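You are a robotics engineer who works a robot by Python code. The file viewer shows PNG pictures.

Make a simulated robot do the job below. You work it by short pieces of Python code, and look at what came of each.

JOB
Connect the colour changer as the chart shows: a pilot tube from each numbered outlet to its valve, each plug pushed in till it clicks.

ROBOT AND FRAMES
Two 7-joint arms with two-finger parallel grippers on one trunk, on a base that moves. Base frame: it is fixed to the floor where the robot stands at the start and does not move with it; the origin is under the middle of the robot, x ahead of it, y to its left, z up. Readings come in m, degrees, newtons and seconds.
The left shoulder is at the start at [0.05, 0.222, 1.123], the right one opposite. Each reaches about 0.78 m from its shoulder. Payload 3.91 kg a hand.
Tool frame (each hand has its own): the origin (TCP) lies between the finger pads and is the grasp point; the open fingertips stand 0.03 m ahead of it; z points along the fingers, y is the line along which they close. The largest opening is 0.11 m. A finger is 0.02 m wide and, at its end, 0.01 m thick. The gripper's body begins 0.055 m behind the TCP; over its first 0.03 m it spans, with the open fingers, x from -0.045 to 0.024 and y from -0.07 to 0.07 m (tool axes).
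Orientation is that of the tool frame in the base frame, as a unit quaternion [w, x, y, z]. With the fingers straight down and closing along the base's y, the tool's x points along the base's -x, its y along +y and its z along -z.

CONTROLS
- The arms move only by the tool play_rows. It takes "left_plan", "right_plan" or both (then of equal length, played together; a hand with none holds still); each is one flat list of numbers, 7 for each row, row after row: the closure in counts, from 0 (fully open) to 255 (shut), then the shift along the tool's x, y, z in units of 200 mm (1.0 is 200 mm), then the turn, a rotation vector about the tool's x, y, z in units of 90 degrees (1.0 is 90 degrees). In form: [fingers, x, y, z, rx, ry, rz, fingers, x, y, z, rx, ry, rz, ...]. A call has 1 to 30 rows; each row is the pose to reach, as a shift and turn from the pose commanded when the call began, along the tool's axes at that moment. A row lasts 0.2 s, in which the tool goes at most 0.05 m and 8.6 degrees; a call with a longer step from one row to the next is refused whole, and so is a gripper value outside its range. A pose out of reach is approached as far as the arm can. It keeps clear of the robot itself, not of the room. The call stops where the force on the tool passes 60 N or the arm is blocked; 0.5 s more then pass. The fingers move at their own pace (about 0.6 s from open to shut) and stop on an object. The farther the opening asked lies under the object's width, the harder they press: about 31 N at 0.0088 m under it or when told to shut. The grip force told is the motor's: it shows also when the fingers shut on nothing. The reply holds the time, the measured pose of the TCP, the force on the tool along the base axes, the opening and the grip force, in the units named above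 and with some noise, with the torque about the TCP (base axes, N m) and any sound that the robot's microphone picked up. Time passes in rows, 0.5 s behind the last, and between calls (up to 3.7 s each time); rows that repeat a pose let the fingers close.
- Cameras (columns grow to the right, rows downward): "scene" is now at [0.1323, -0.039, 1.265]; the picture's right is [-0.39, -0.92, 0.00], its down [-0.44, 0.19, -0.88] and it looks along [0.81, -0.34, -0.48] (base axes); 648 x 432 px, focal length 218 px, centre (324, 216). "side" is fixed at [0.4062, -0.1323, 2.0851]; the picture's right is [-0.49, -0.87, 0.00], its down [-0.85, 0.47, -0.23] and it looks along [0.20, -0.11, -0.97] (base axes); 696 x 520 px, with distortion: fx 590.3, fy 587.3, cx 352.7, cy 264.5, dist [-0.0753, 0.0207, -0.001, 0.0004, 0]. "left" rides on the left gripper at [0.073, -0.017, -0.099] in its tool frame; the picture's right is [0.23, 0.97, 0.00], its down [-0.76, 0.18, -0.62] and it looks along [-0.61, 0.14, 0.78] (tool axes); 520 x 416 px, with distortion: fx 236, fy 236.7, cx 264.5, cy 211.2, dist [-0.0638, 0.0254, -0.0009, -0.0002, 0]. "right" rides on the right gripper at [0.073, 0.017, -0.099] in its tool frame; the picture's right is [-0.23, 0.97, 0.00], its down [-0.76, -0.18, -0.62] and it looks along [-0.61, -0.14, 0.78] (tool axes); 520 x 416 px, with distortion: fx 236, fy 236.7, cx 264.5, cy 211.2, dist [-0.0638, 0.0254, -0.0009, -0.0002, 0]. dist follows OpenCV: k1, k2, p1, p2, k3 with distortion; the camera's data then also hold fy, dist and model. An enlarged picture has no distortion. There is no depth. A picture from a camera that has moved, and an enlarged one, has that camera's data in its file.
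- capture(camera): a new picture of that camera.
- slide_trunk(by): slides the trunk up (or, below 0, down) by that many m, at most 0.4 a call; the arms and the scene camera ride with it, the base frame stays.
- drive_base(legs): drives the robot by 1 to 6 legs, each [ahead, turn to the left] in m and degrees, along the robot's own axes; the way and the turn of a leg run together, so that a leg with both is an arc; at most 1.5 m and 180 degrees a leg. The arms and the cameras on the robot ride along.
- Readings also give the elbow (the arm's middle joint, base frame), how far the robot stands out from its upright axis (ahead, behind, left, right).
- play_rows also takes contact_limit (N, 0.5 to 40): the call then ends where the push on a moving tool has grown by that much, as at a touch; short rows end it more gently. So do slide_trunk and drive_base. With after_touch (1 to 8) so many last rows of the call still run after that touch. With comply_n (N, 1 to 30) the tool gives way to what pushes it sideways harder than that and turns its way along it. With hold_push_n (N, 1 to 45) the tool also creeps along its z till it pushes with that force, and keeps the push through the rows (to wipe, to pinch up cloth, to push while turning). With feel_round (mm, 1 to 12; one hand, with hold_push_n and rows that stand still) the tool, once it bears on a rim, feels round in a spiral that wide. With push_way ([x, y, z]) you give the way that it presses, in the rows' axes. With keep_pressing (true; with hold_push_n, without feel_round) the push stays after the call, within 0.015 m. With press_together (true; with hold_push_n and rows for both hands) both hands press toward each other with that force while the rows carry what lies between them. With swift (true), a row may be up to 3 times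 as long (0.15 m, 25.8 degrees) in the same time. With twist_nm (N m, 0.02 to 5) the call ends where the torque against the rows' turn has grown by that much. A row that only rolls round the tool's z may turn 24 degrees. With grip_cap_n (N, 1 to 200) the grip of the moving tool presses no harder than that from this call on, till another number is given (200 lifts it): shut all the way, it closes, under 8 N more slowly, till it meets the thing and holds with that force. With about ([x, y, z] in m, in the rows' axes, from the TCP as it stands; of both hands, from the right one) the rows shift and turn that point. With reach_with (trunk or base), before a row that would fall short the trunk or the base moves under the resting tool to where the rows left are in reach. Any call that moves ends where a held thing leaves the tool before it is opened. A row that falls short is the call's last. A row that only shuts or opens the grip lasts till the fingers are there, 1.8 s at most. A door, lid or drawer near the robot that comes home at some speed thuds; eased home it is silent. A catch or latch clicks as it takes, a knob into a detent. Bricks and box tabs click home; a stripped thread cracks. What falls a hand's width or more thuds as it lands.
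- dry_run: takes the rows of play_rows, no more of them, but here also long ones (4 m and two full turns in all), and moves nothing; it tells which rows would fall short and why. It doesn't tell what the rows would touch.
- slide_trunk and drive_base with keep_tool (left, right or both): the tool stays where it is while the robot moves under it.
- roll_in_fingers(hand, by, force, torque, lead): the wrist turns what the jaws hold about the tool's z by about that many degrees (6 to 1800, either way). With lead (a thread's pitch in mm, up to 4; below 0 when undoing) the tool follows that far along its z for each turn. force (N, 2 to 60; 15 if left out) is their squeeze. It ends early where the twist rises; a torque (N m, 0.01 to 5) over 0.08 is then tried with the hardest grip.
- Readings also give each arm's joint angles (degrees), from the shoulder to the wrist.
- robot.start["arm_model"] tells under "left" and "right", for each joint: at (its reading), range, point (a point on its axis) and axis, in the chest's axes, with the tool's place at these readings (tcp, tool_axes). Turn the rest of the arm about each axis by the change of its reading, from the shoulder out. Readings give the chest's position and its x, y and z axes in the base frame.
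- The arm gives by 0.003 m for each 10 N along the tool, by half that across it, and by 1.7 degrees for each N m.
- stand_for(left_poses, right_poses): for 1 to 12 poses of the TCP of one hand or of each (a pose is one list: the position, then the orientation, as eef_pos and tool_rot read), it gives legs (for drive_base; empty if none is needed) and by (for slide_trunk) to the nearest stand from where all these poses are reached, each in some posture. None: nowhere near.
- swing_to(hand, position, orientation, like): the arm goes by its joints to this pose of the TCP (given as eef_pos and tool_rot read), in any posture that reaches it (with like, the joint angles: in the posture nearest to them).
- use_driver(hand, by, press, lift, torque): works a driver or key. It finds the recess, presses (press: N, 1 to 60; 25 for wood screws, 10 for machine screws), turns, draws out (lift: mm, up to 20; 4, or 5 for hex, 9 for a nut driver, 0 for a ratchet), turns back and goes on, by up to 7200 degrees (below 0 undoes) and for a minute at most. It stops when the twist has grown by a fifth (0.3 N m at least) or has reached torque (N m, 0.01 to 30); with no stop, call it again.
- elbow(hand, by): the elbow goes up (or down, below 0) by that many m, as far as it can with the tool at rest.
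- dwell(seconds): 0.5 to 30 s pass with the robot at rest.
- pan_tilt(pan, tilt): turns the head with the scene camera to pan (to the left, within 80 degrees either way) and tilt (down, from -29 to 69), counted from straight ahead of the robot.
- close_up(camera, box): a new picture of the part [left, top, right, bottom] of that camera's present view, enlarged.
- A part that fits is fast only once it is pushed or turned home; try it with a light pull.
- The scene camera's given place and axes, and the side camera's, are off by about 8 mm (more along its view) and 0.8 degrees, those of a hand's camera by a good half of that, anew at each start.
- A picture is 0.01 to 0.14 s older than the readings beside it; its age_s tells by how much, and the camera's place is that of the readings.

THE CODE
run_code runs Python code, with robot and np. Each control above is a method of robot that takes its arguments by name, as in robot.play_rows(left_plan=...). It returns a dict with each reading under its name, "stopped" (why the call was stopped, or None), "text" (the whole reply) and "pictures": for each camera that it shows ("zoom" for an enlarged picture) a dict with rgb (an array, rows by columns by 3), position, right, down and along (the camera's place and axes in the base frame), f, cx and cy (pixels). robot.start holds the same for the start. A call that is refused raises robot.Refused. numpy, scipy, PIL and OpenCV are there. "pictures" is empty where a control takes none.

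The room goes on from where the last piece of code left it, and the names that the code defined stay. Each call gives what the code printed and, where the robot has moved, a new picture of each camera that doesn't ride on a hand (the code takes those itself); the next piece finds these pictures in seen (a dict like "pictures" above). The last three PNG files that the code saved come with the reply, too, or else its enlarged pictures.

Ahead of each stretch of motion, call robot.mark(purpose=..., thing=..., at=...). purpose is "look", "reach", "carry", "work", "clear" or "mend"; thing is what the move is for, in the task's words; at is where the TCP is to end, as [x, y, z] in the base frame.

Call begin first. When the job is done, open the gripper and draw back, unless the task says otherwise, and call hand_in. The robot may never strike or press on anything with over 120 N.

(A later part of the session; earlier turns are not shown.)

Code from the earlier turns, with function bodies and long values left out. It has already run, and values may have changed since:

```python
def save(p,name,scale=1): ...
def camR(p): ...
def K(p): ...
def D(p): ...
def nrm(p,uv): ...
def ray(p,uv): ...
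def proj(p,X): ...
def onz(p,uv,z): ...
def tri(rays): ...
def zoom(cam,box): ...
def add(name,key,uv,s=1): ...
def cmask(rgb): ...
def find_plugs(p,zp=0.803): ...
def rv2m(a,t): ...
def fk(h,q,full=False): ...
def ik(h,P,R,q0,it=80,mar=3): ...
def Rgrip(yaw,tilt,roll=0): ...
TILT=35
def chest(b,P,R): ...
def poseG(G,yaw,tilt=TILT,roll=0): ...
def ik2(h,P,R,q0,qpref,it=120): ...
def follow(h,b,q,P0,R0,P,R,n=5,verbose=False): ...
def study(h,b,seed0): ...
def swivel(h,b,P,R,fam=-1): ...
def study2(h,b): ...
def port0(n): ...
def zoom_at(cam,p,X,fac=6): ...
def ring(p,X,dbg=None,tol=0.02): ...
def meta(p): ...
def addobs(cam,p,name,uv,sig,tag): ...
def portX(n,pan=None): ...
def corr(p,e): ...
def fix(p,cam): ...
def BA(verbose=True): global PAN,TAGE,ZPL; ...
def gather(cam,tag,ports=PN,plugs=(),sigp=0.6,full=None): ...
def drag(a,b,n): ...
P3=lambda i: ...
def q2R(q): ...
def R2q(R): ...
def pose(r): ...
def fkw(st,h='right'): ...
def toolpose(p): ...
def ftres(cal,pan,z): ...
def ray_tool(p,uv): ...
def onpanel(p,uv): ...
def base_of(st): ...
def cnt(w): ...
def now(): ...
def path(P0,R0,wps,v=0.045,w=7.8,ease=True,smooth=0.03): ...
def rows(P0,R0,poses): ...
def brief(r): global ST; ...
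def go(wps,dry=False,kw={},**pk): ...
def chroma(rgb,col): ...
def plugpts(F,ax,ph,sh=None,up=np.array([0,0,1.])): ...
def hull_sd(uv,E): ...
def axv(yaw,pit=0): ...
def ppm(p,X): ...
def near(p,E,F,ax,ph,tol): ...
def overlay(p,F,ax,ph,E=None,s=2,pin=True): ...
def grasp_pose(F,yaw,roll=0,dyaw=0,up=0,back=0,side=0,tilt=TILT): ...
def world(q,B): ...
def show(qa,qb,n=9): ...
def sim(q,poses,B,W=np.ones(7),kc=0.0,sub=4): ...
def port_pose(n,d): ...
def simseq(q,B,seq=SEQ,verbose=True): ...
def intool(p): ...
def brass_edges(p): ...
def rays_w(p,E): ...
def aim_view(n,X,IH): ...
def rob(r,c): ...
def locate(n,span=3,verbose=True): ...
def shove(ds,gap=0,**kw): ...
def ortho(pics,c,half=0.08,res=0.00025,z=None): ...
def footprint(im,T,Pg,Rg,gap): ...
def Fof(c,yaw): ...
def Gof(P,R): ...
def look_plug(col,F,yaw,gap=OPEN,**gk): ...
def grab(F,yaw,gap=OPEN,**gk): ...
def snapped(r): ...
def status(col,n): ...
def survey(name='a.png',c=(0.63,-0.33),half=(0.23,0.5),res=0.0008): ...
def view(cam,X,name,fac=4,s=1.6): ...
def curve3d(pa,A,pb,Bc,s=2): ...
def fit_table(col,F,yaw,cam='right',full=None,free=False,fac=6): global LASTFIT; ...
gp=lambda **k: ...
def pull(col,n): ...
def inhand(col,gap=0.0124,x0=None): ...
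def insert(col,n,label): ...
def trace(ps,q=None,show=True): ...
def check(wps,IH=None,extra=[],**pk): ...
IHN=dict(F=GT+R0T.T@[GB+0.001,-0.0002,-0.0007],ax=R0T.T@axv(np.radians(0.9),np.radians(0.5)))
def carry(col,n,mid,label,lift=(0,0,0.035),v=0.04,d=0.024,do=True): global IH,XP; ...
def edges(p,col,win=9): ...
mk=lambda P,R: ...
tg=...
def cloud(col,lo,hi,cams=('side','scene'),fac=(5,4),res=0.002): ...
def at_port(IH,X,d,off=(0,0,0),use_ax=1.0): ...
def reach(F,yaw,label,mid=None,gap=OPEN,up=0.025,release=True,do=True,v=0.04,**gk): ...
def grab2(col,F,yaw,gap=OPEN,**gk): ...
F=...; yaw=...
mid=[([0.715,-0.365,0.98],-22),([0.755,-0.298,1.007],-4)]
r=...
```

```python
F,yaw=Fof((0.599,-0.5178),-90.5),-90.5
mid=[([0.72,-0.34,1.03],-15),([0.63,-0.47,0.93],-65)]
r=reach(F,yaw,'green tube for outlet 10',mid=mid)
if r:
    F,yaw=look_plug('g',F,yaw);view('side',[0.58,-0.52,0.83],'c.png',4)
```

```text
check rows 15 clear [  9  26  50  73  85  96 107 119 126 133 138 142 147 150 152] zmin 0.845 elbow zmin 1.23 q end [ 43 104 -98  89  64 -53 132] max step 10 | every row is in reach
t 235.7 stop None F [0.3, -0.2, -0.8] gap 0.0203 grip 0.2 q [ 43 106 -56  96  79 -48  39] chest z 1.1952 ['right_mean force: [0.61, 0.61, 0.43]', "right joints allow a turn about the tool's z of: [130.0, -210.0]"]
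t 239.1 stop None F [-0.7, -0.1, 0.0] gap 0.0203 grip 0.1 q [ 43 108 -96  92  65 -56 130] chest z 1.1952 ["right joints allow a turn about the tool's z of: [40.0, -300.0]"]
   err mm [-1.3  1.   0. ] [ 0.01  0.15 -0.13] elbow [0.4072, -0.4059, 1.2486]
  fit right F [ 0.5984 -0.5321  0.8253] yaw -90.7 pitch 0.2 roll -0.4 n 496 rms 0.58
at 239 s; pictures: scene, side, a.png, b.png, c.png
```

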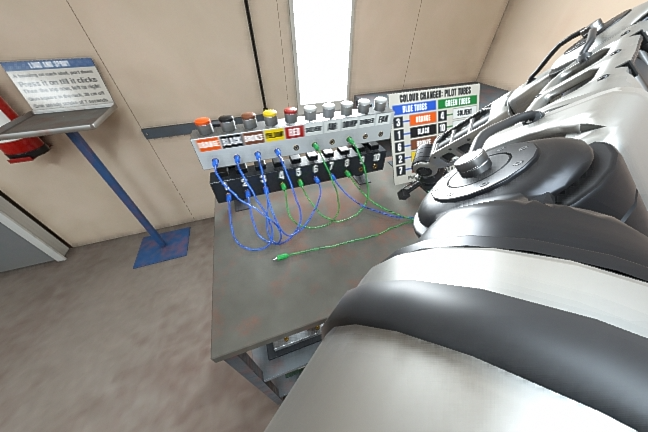

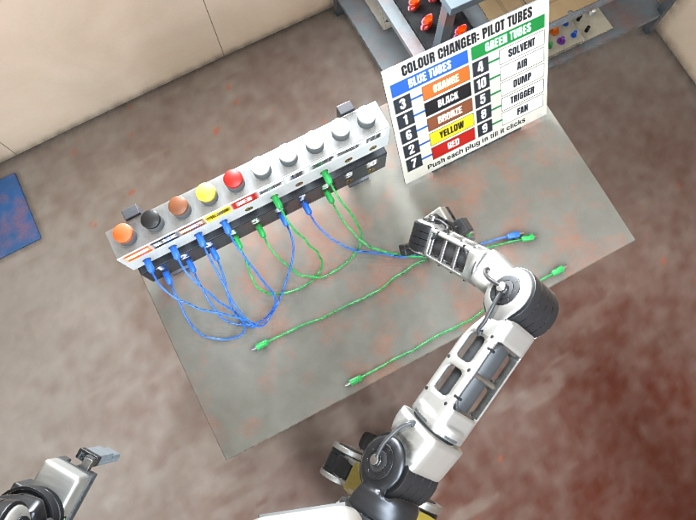

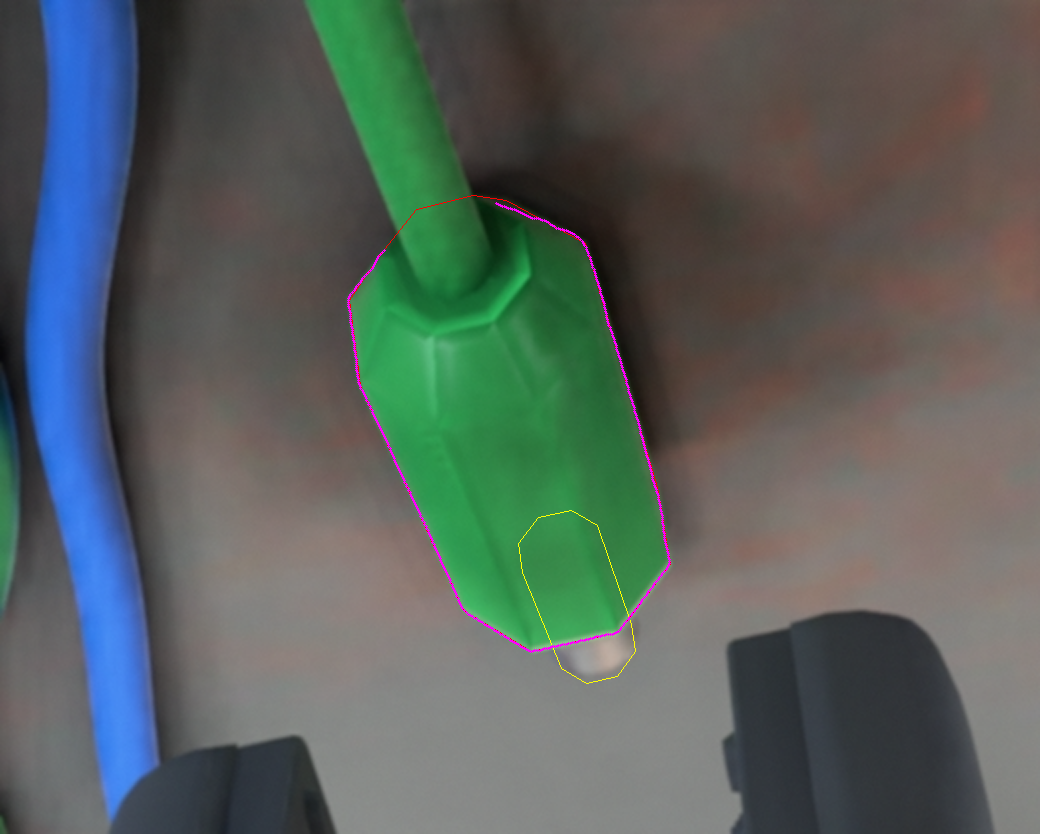

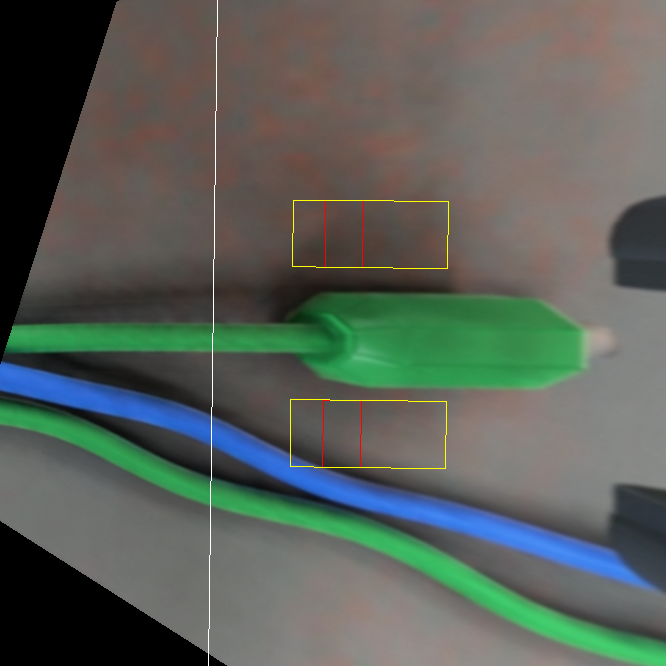

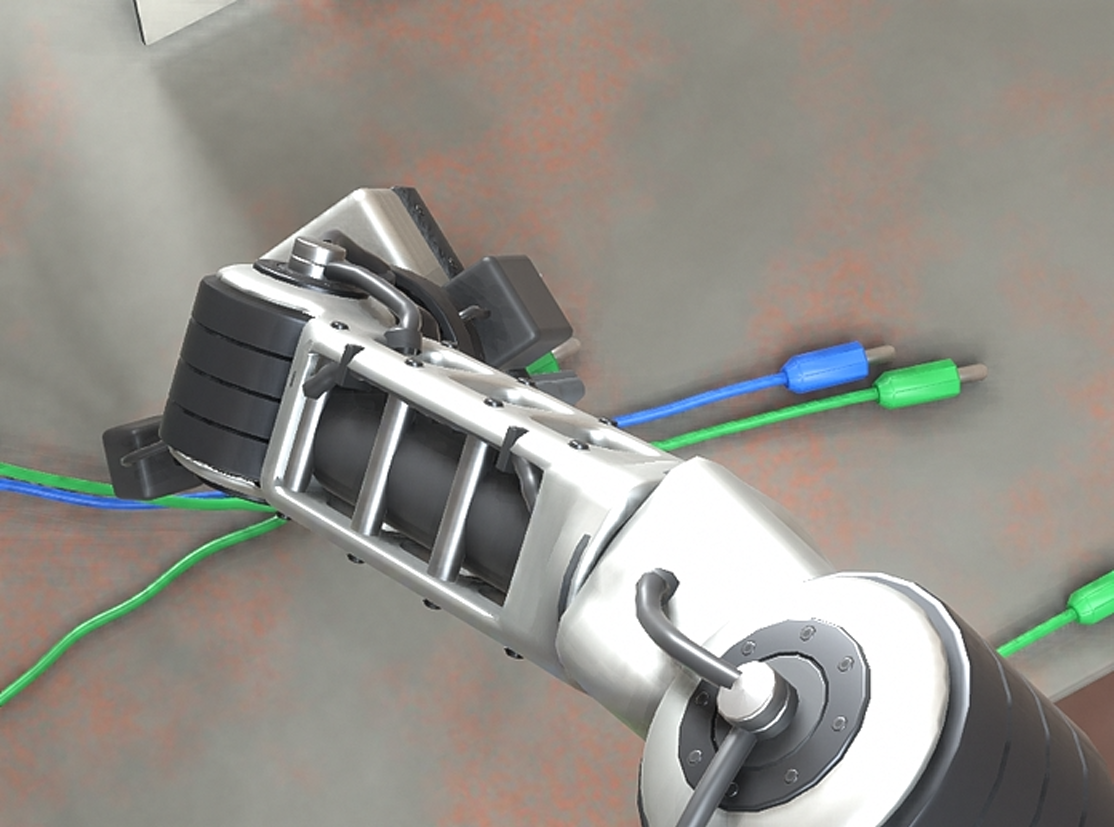

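```python
sd=fix(robot.capture(camera='side')['pictures']['side'],'side');sc=fix(robot.capture(camera='scene')['pictures']['scene'],'scene')
print('chart corners',tri([ray(sd,np.array([381,70.])),ray(sc,np.array([387.5,93.]))]),tri([ray(sd,np.array([406.5,182.])),ray(sc,np.array([396,184.]))]))
r=grab2('g',F,yaw,back=-0.001,side=0.0012)
mid=[([0.65,-0.475,0.853],-60),([0.718,-0.418,0.88],-22),([0.755,-0.402,0.893],-4)]
if r: carry('g','O10',mid,'',lift=(0.005,0.002,0.018),do=False,v=0.025)
```

```text
chart corners (array([ 0.9135, -0.4693,  1.0929]), [np.float64(0.0012342277923928142), np.float64(0.001234227792392936)]) (array([ 0.7697, -0.4695,  0.831 ]), [np.float64(0.0015206674845544515), np.float64(0.0015206674845545812)])
t 240.6 stop None F [-0.3, 0.4, 0.1] gap 0.0203 grip 0.1 q [ 42 104 -98  89  64 -53 132] chest z 1.1952 ["right joints allow a turn about the tool's z of: [40.0, -310.0]"]
  fit right F [ 0.5982 -0.5341  0.8249] yaw -90.2 pitch 0.8 roll 0.3 n 473 rms 0.87
  left to go: along 0.8 side 1.2 up -0.1 mm, yaw 0.5
t 241.2 stop None F [-0.2, 0.7, 0.3] gap 0.0112 grip 31.5 q [ 42 104 -98  89  64 -53 132] chest z 1.1951 ["right joints allow a turn about the tool's z of: [40.0, -310.0]"]
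  in hand: fwd/side/up mm [-0.96 -0.25  0.3 ] yaw/pitch/roll [0.1 0.5 0.4] score 249 rms 1.27
  check rows 15 clear [153 148 140 132 126 120 113 105  93  79  64  48  32  19  11] zmin 0.838 elbow zmin 1.24 q end [ 26 102 -67  76 105 -20  13] max step 25 | every row is in reach
at 241 s; pictures: scene, side, a.png, c.png
```

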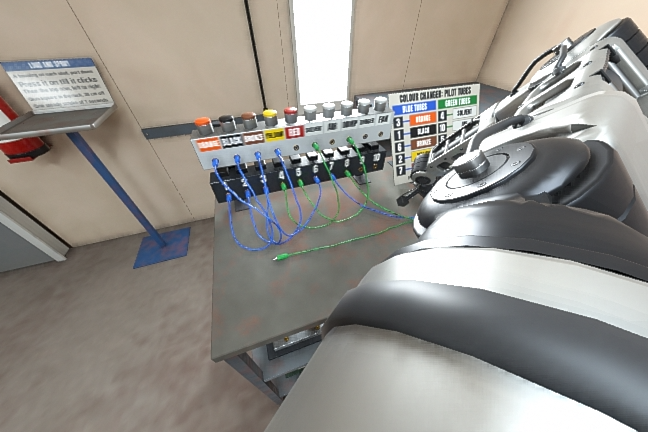

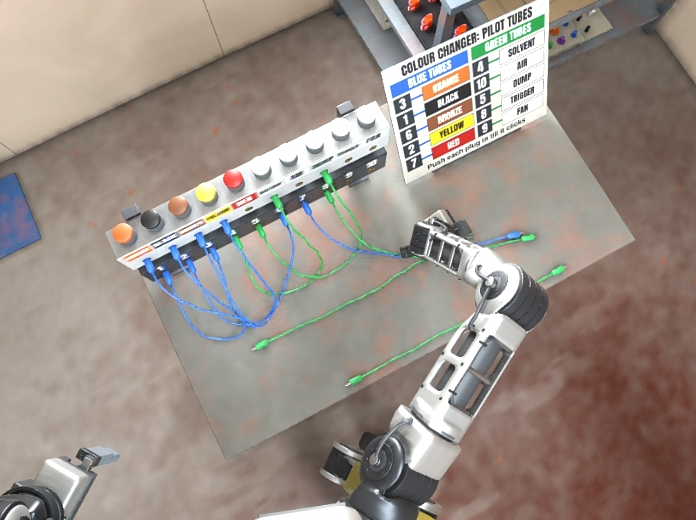

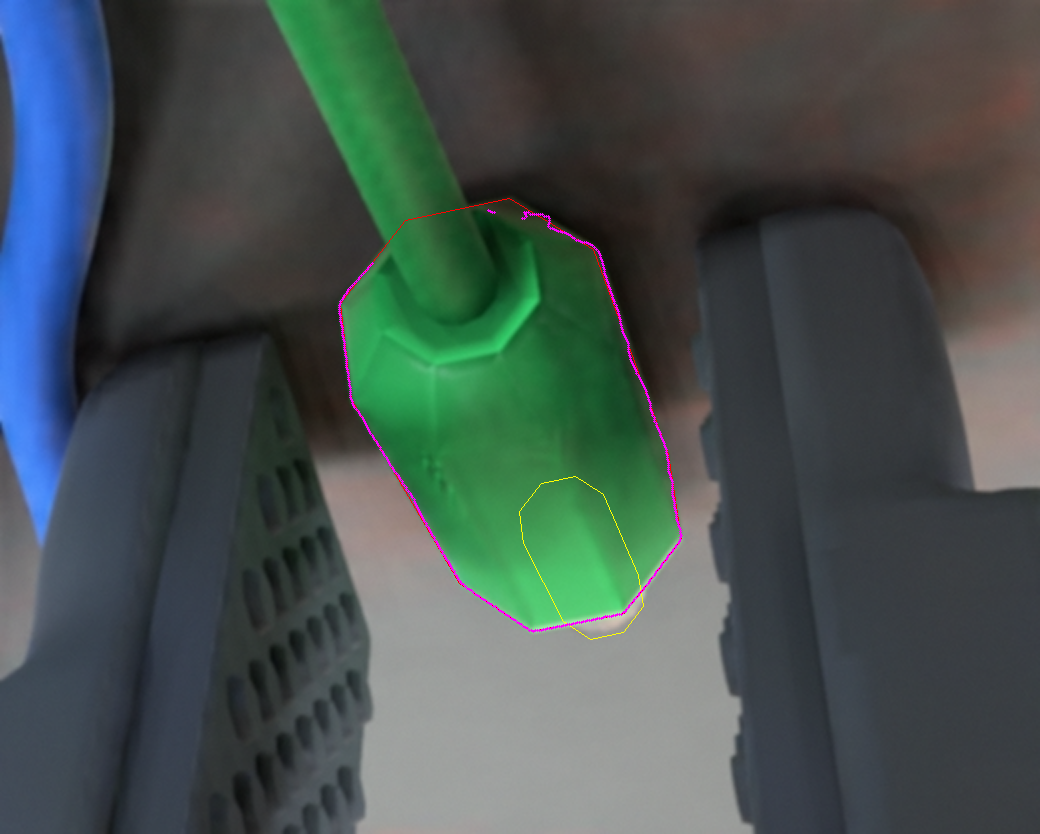

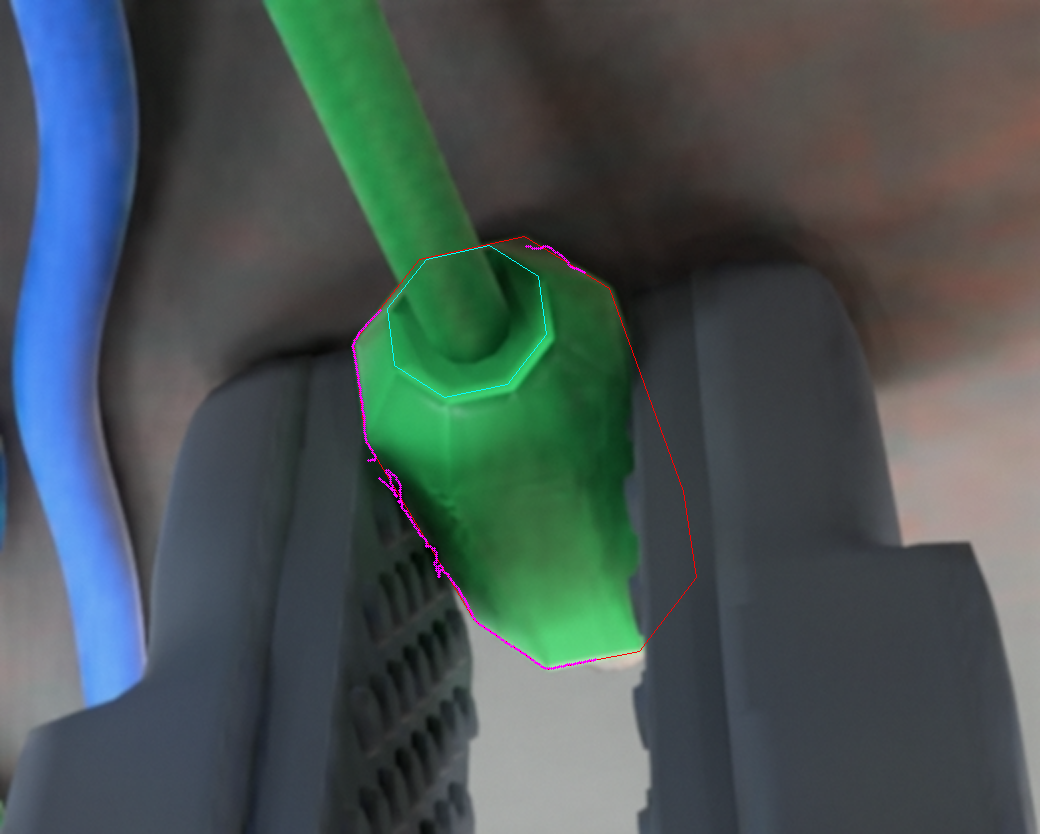

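```python
ROLL=-6
mid=[([0.65,-0.475,0.853],-60),([0.718,-0.42,0.88],-24,TILT,-4),([0.757,-0.403,0.893],-5,TILT,-6)]
ok=carry('g','O10',mid,'green tube to outlet 10',lift=(0.005,0.002,0.018),v=0.022)
```

```text
in hand: fwd/side/up mm [-0.72 -0.29  0.17] yaw/pitch/roll [0.3 0.7 0.3] score 250 rms 1.09
  check rows 15 clear [153 149 140 133 127 120 113 105  92  78  63  46  30  18  11] zmin 0.837 elbow zmin 1.23 q end [ 27 101 -67  79  83 -24  31] max step 14 | every row is in reach
t 244.6 stop None F [-0.3, 0.2, -0.3] gap 0.0112 grip 30.9 q [ 32 105 -75  86  75 -21  40] chest z 1.1963 ["right joints allow a turn about the tool's z of: [140.0, -360.0]"]
   rows 15 err mm [ 3.6 -1.8 -1.3] deg [ 0.05 -0.13 -0.09]
  in hand: fwd/side/up mm [-0.36 -0.28 -0.34] yaw/pitch/roll [0.1 3.3 0.4] score 252 rms 1.23
  port O10 offset mm [ 2.   -2.66  0.19] pts [('O8', 306, 0.1), ('O9', 397, 0.05), ('O10', 111, 0.07)]
  tip to port: along -10.69 lat -0.15 up 0.55 mm; axis yaw -0.6 pitch 3.0
at 245 s; pictures: scene, side, c.png, a.png, b.png
```

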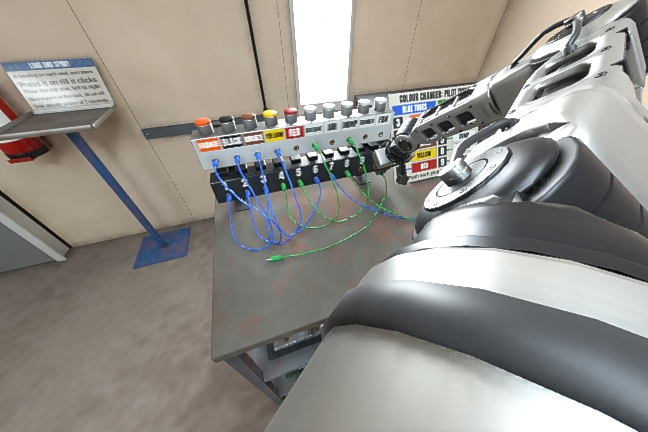

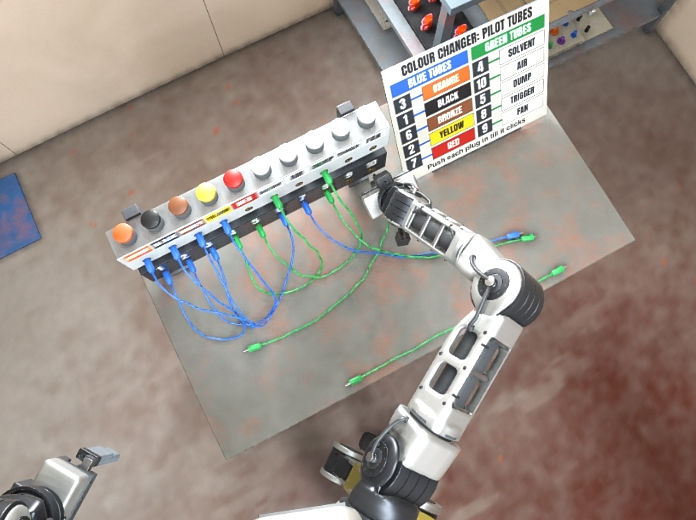

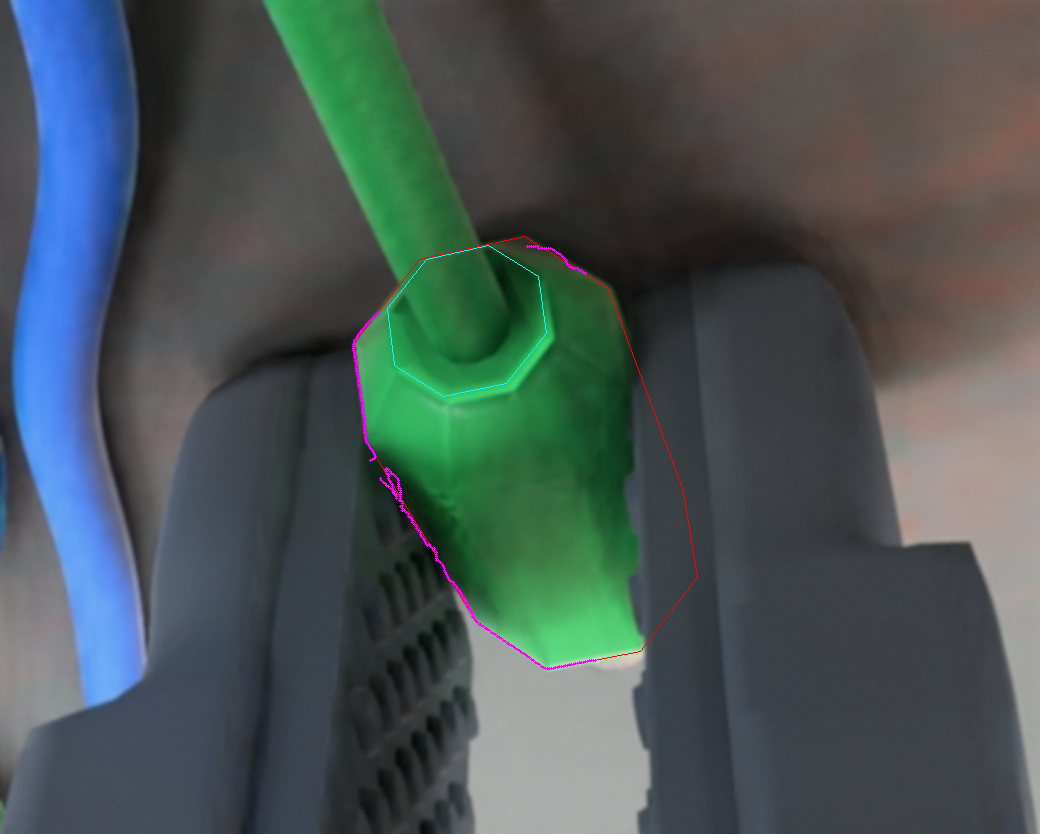

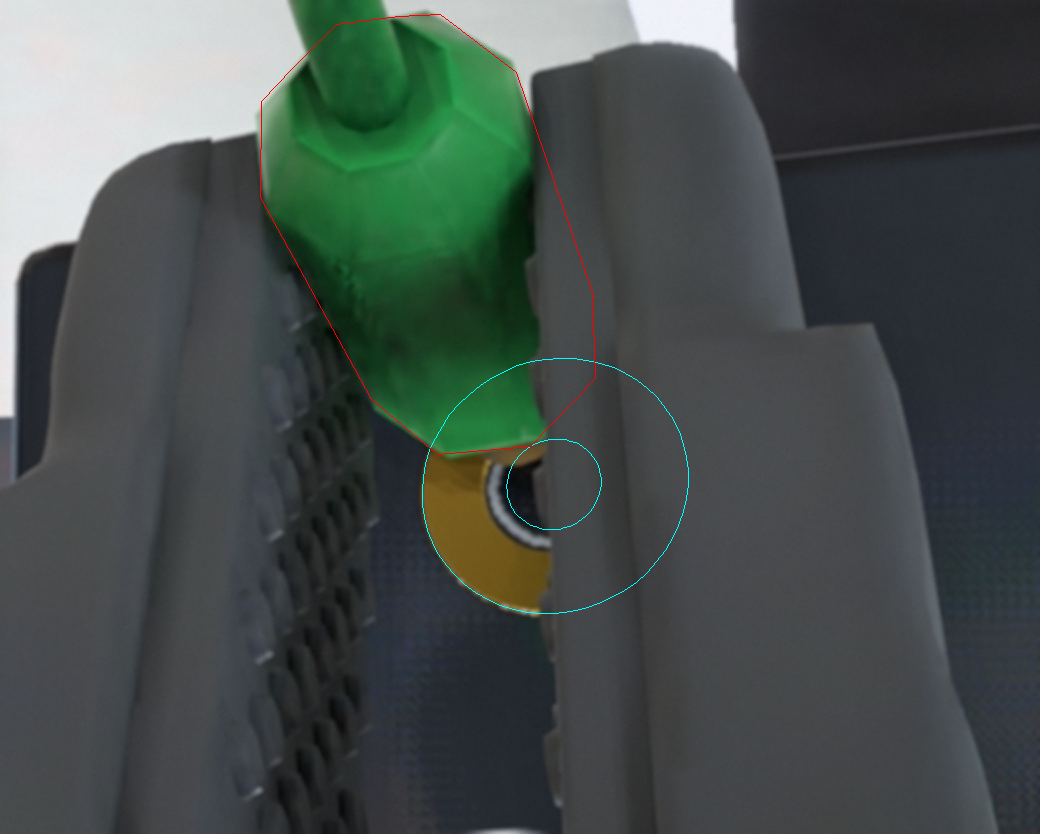

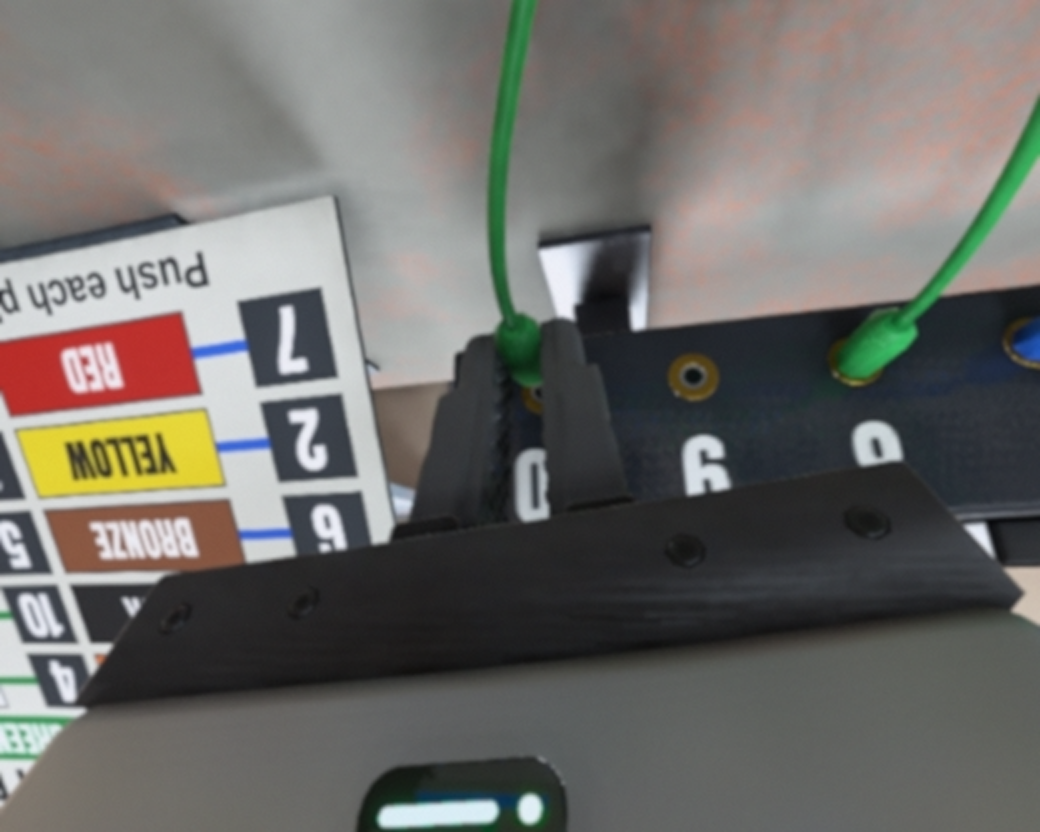

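```python
r=insert('g','O10','green plug into outlet 10')
if snapped(r): r=pull('g','O10')
survey('b.png');view('scene',[0.68,-0.33,0.88],'c.png',3.5);
```

```text
t 246.9 stop None F [-13.9, 1.7, 4.2] gap 0.0112 grip 30.6 q [ 34 100 -69  77  88 -30  22] chest z 1.1959 ["right joints allow a turn about the tool's z of: [150.0, -190.0]", 'heard: snap']
  in hand: fwd/side/up mm [-0.33 -0.26 -0.44] yaw/pitch/roll [0.6 3.3 0.3] score 241 rms 1.43
  tip to port: along 12.22 lat 0.41 up -0.08 mm; axis yaw 0.4 pitch -1.2
t 247.8 stop None F [5.4, -3.0, -1.9] gap 0.0112 grip 30.6 q [ 33 101 -70  78  86 -28  25] chest z 1.1964 ['right_mean force: [5.04, -2.07, -1.6]', "right joints allow a turn about the tool's z of: [140.0, -190.0]"]
  in hand: fwd/side/up mm [-0.47 -0.27 -0.37] yaw/pitch/roll [0.4 3.3 0.1] score 237 rms 1.45
  tip to port: along 12.09 lat 0.30 up 0.06 mm; axis yaw 0.1 pitch -0.0
   g [ 0.606 -0.   ] yaw 84 area 452
   b [ 0.549 -0.613] yaw -104 area 441
   g [ 0.528 -0.639] yaw -106 area 455
   g [ 0.442 -0.154] yaw 88 area 429
   g [ 0.432 -0.656] yaw -90 area 466
at 248 s; pictures: scene, side, a.png, b.png, c.png
```

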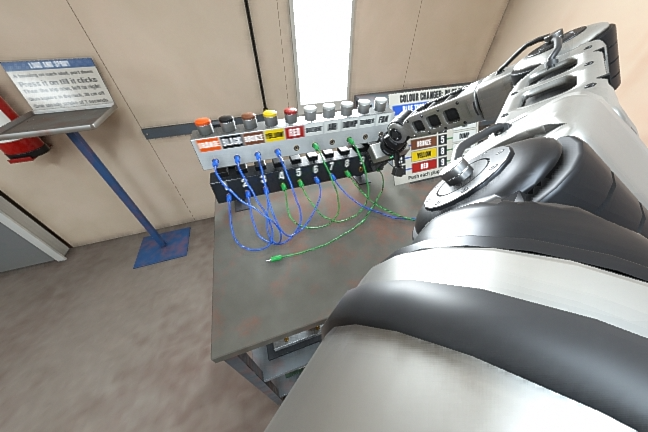

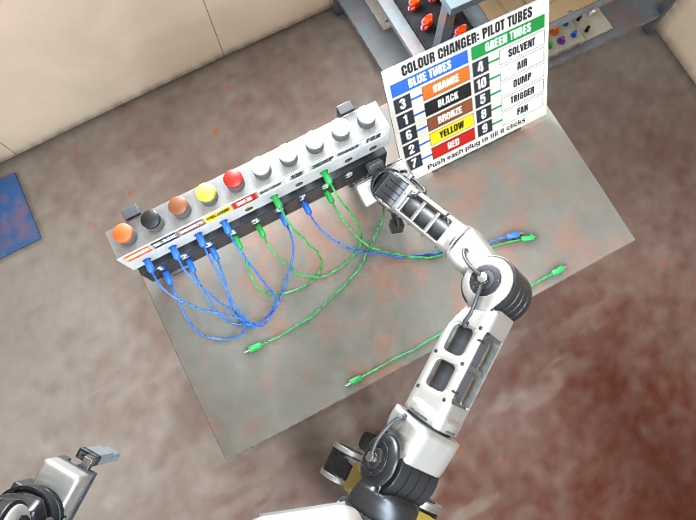

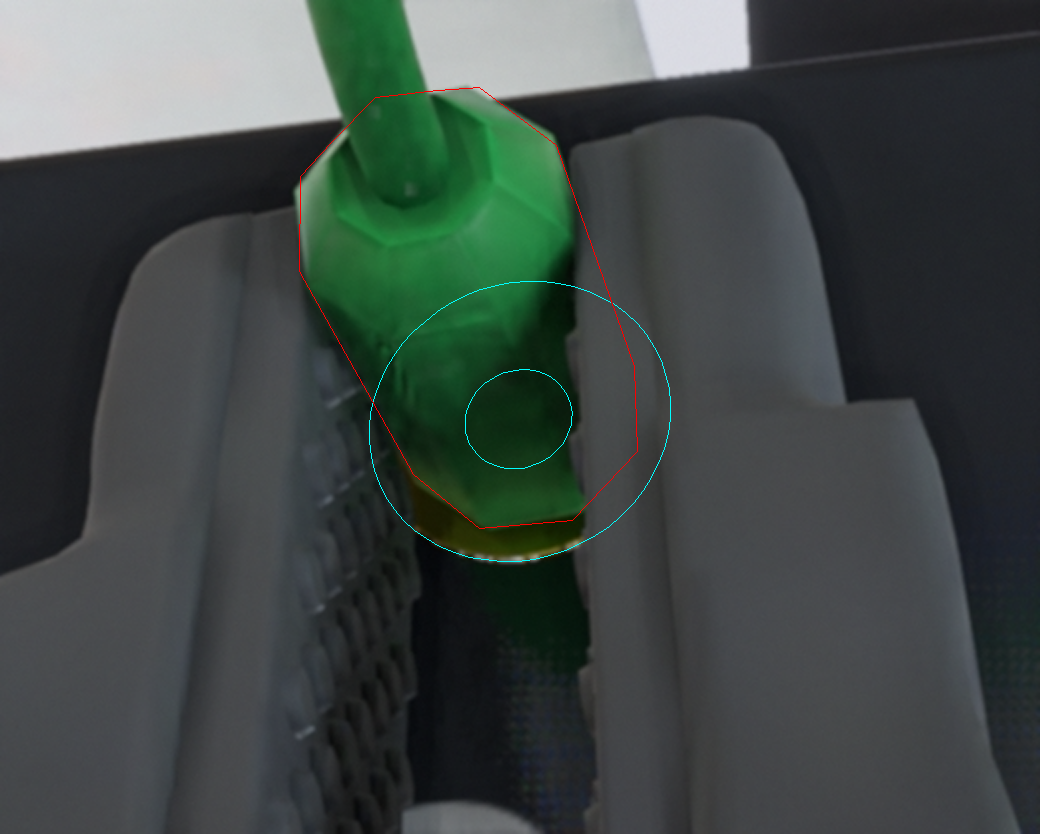

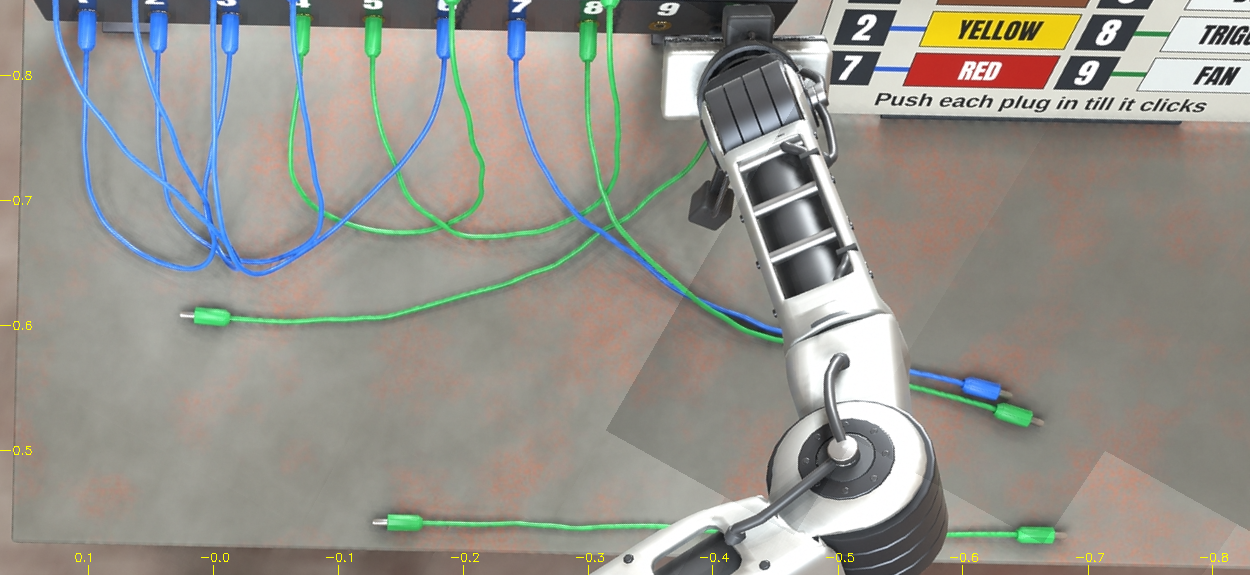

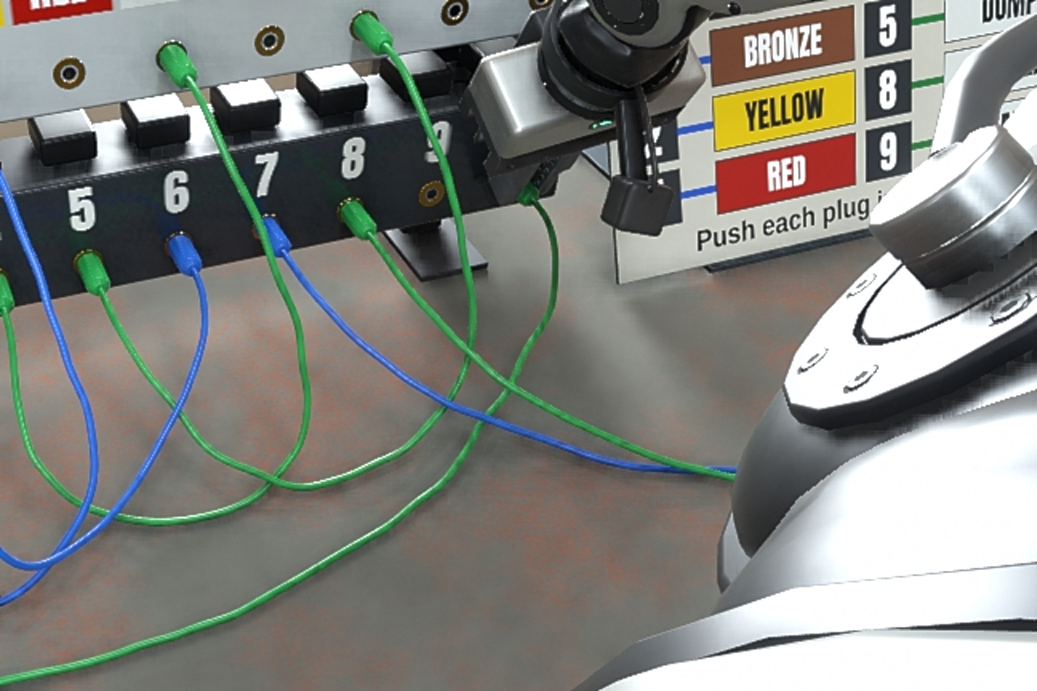

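```python
F,yaw,im=fit_table('g',*tg['T9L'],cam='side');save(im,'a.png')
mids={'a':[([0.70,-0.39,0.96],20),([0.58,-0.27,0.95],65)],
      'b':[([0.72,-0.40,0.97],25),([0.64,-0.33,0.98],70),([0.53,-0.20,0.92],95)],
      'c':[([0.70,-0.39,0.97],5),([0.60,-0.26,0.98],40),([0.52,-0.17,0.92],80)],
      'd':[([0.69,-0.39,0.99],10),([0.60,-0.26,1.0],60),([0.52,-0.17,0.92],92)]}
for k,m in mids.items():
    print(k);reach(F,yaw,'',mid=m,do=False)
```

```text
fit side F [ 0.4417 -0.14    0.8249] yaw 88.9 pitch 0.0 roll 0.0 n 176 rms 0.48
a
  check rows 17 clear [  9  27  48  69  89 108 128 147 162 176 193 217 241 266 291 309 317] zmin 0.845 elbow zmin 1.22 q end [  75  120 -133  131  104  -22  -76] max step 23 | every row is in reach
b
  check rows 20 clear [  9  26  39  50  62  74  86  98 105 113 121 137 158 181 203 222 252 284 306 317] zmin 0.845 elbow zmin 1.23 q end [  70  118 -131  131  107  -19  -78] max step 22 | every row is in reach
c
  check rows 18 clear [  9  27  56  87 110 129 149 169 189 201 209 218 228 239 262 289 308 317] zmin 0.845 elbow zmin 1.22 q end [  73  119 -132  131  105  -20  -77] max step 13 | every row is in reach
d
  check rows 19 clear [  9  28  56  84 108 119 131 144 157 165 173 185 200 215 232 254 286 307 317] zmin 0.845 elbow zmin 1.22 q end [  73  119 -132  131  105  -20  -77] max step 16 | every row is in reach
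at 248 s; pictures: scene, side, a.png
```

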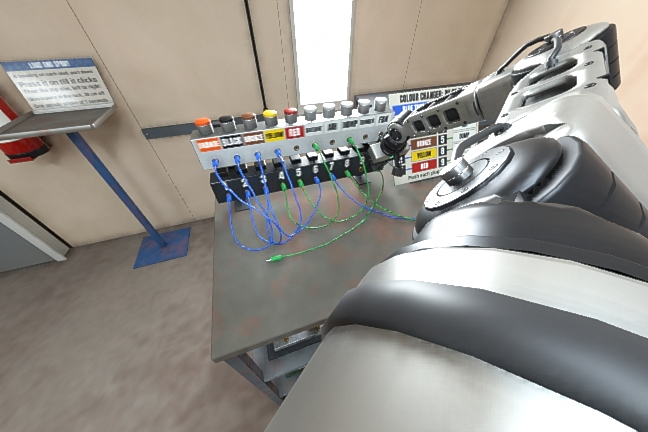

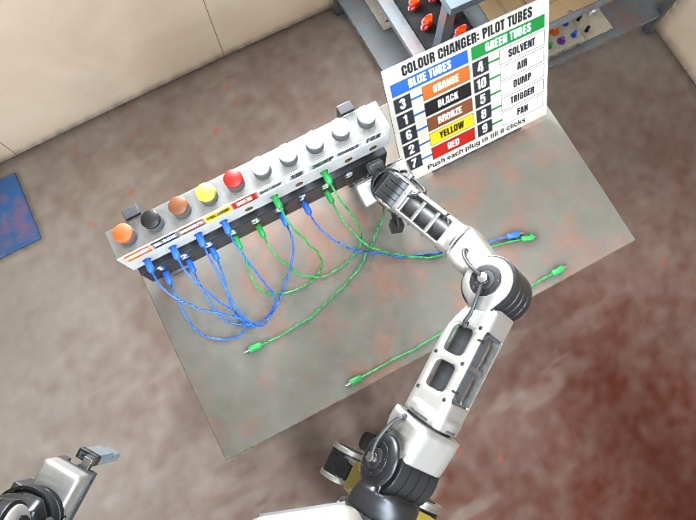

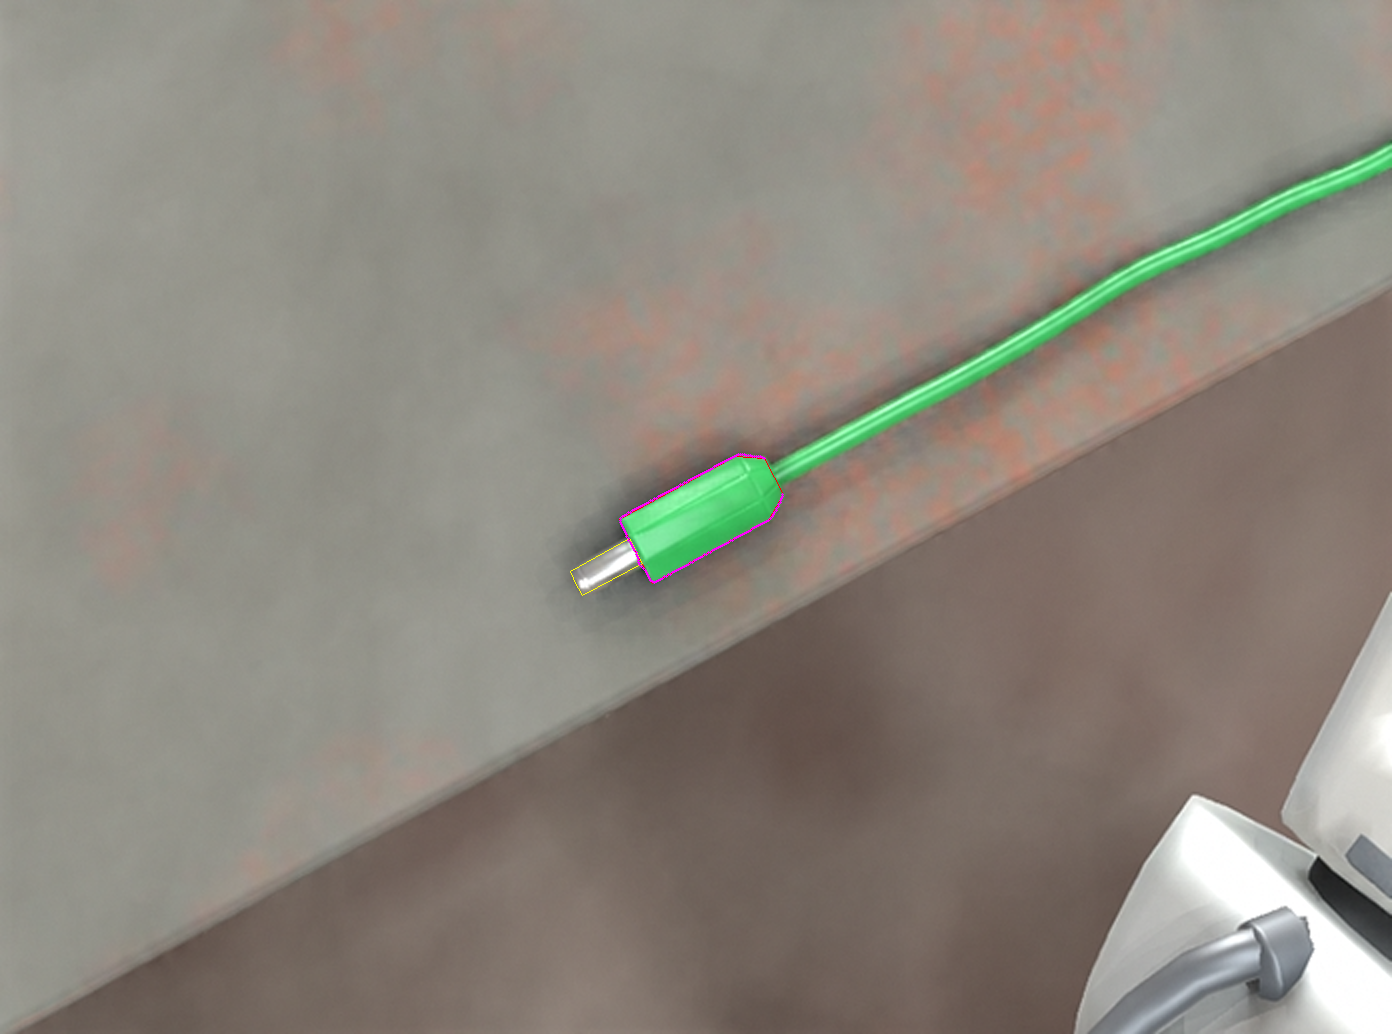

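```python
r=reach(F,yaw,'green tube for outlet 9',mid=mids['c'])
if r:
    F,yaw=look_plug('g',F,yaw);view('side',[0.72,-0.33,0.9],'c.png',4)
```

```text
check rows 18 clear [  9  27  56  87 110 129 149 169 189 201 209 218 228 239 262 289 308 317] zmin 0.845 elbow zmin 1.22 q end [  73  119 -132  131  105  -20  -77] max step 13 | every row is in reach
t 249.2 stop None F [0.3, -0.3, -0.2] gap 0.0202 grip 0.1 q [ 33 101 -70  78  86 -28  25] chest z 1.1957 ['right_mean force: [-0.28, -0.09, 0.17]', "right joints allow a turn about the tool's z of: [140.0, -190.0]"]
t 253.2 stop None F [-0.5, -0.2, 0.1] gap 0.0202 grip 0.0 q [  71  125 -126  136  104  -25  -74] chest z 1.1957 ["right joints allow a turn about the tool's z of: [300.0, -100.0]"]
   err mm [-3.8  1.7  3.1] [ 0.04  0.16 -0.15] elbow [0.3027, -0.4362, 1.2354]
  fit right F [ 0.4415 -0.1395  0.8251] yaw 89.0 pitch 0.5 roll -0.4 n 513 rms 0.56
at 253 s; pictures: scene, side, a.png, b.png, c.png
```

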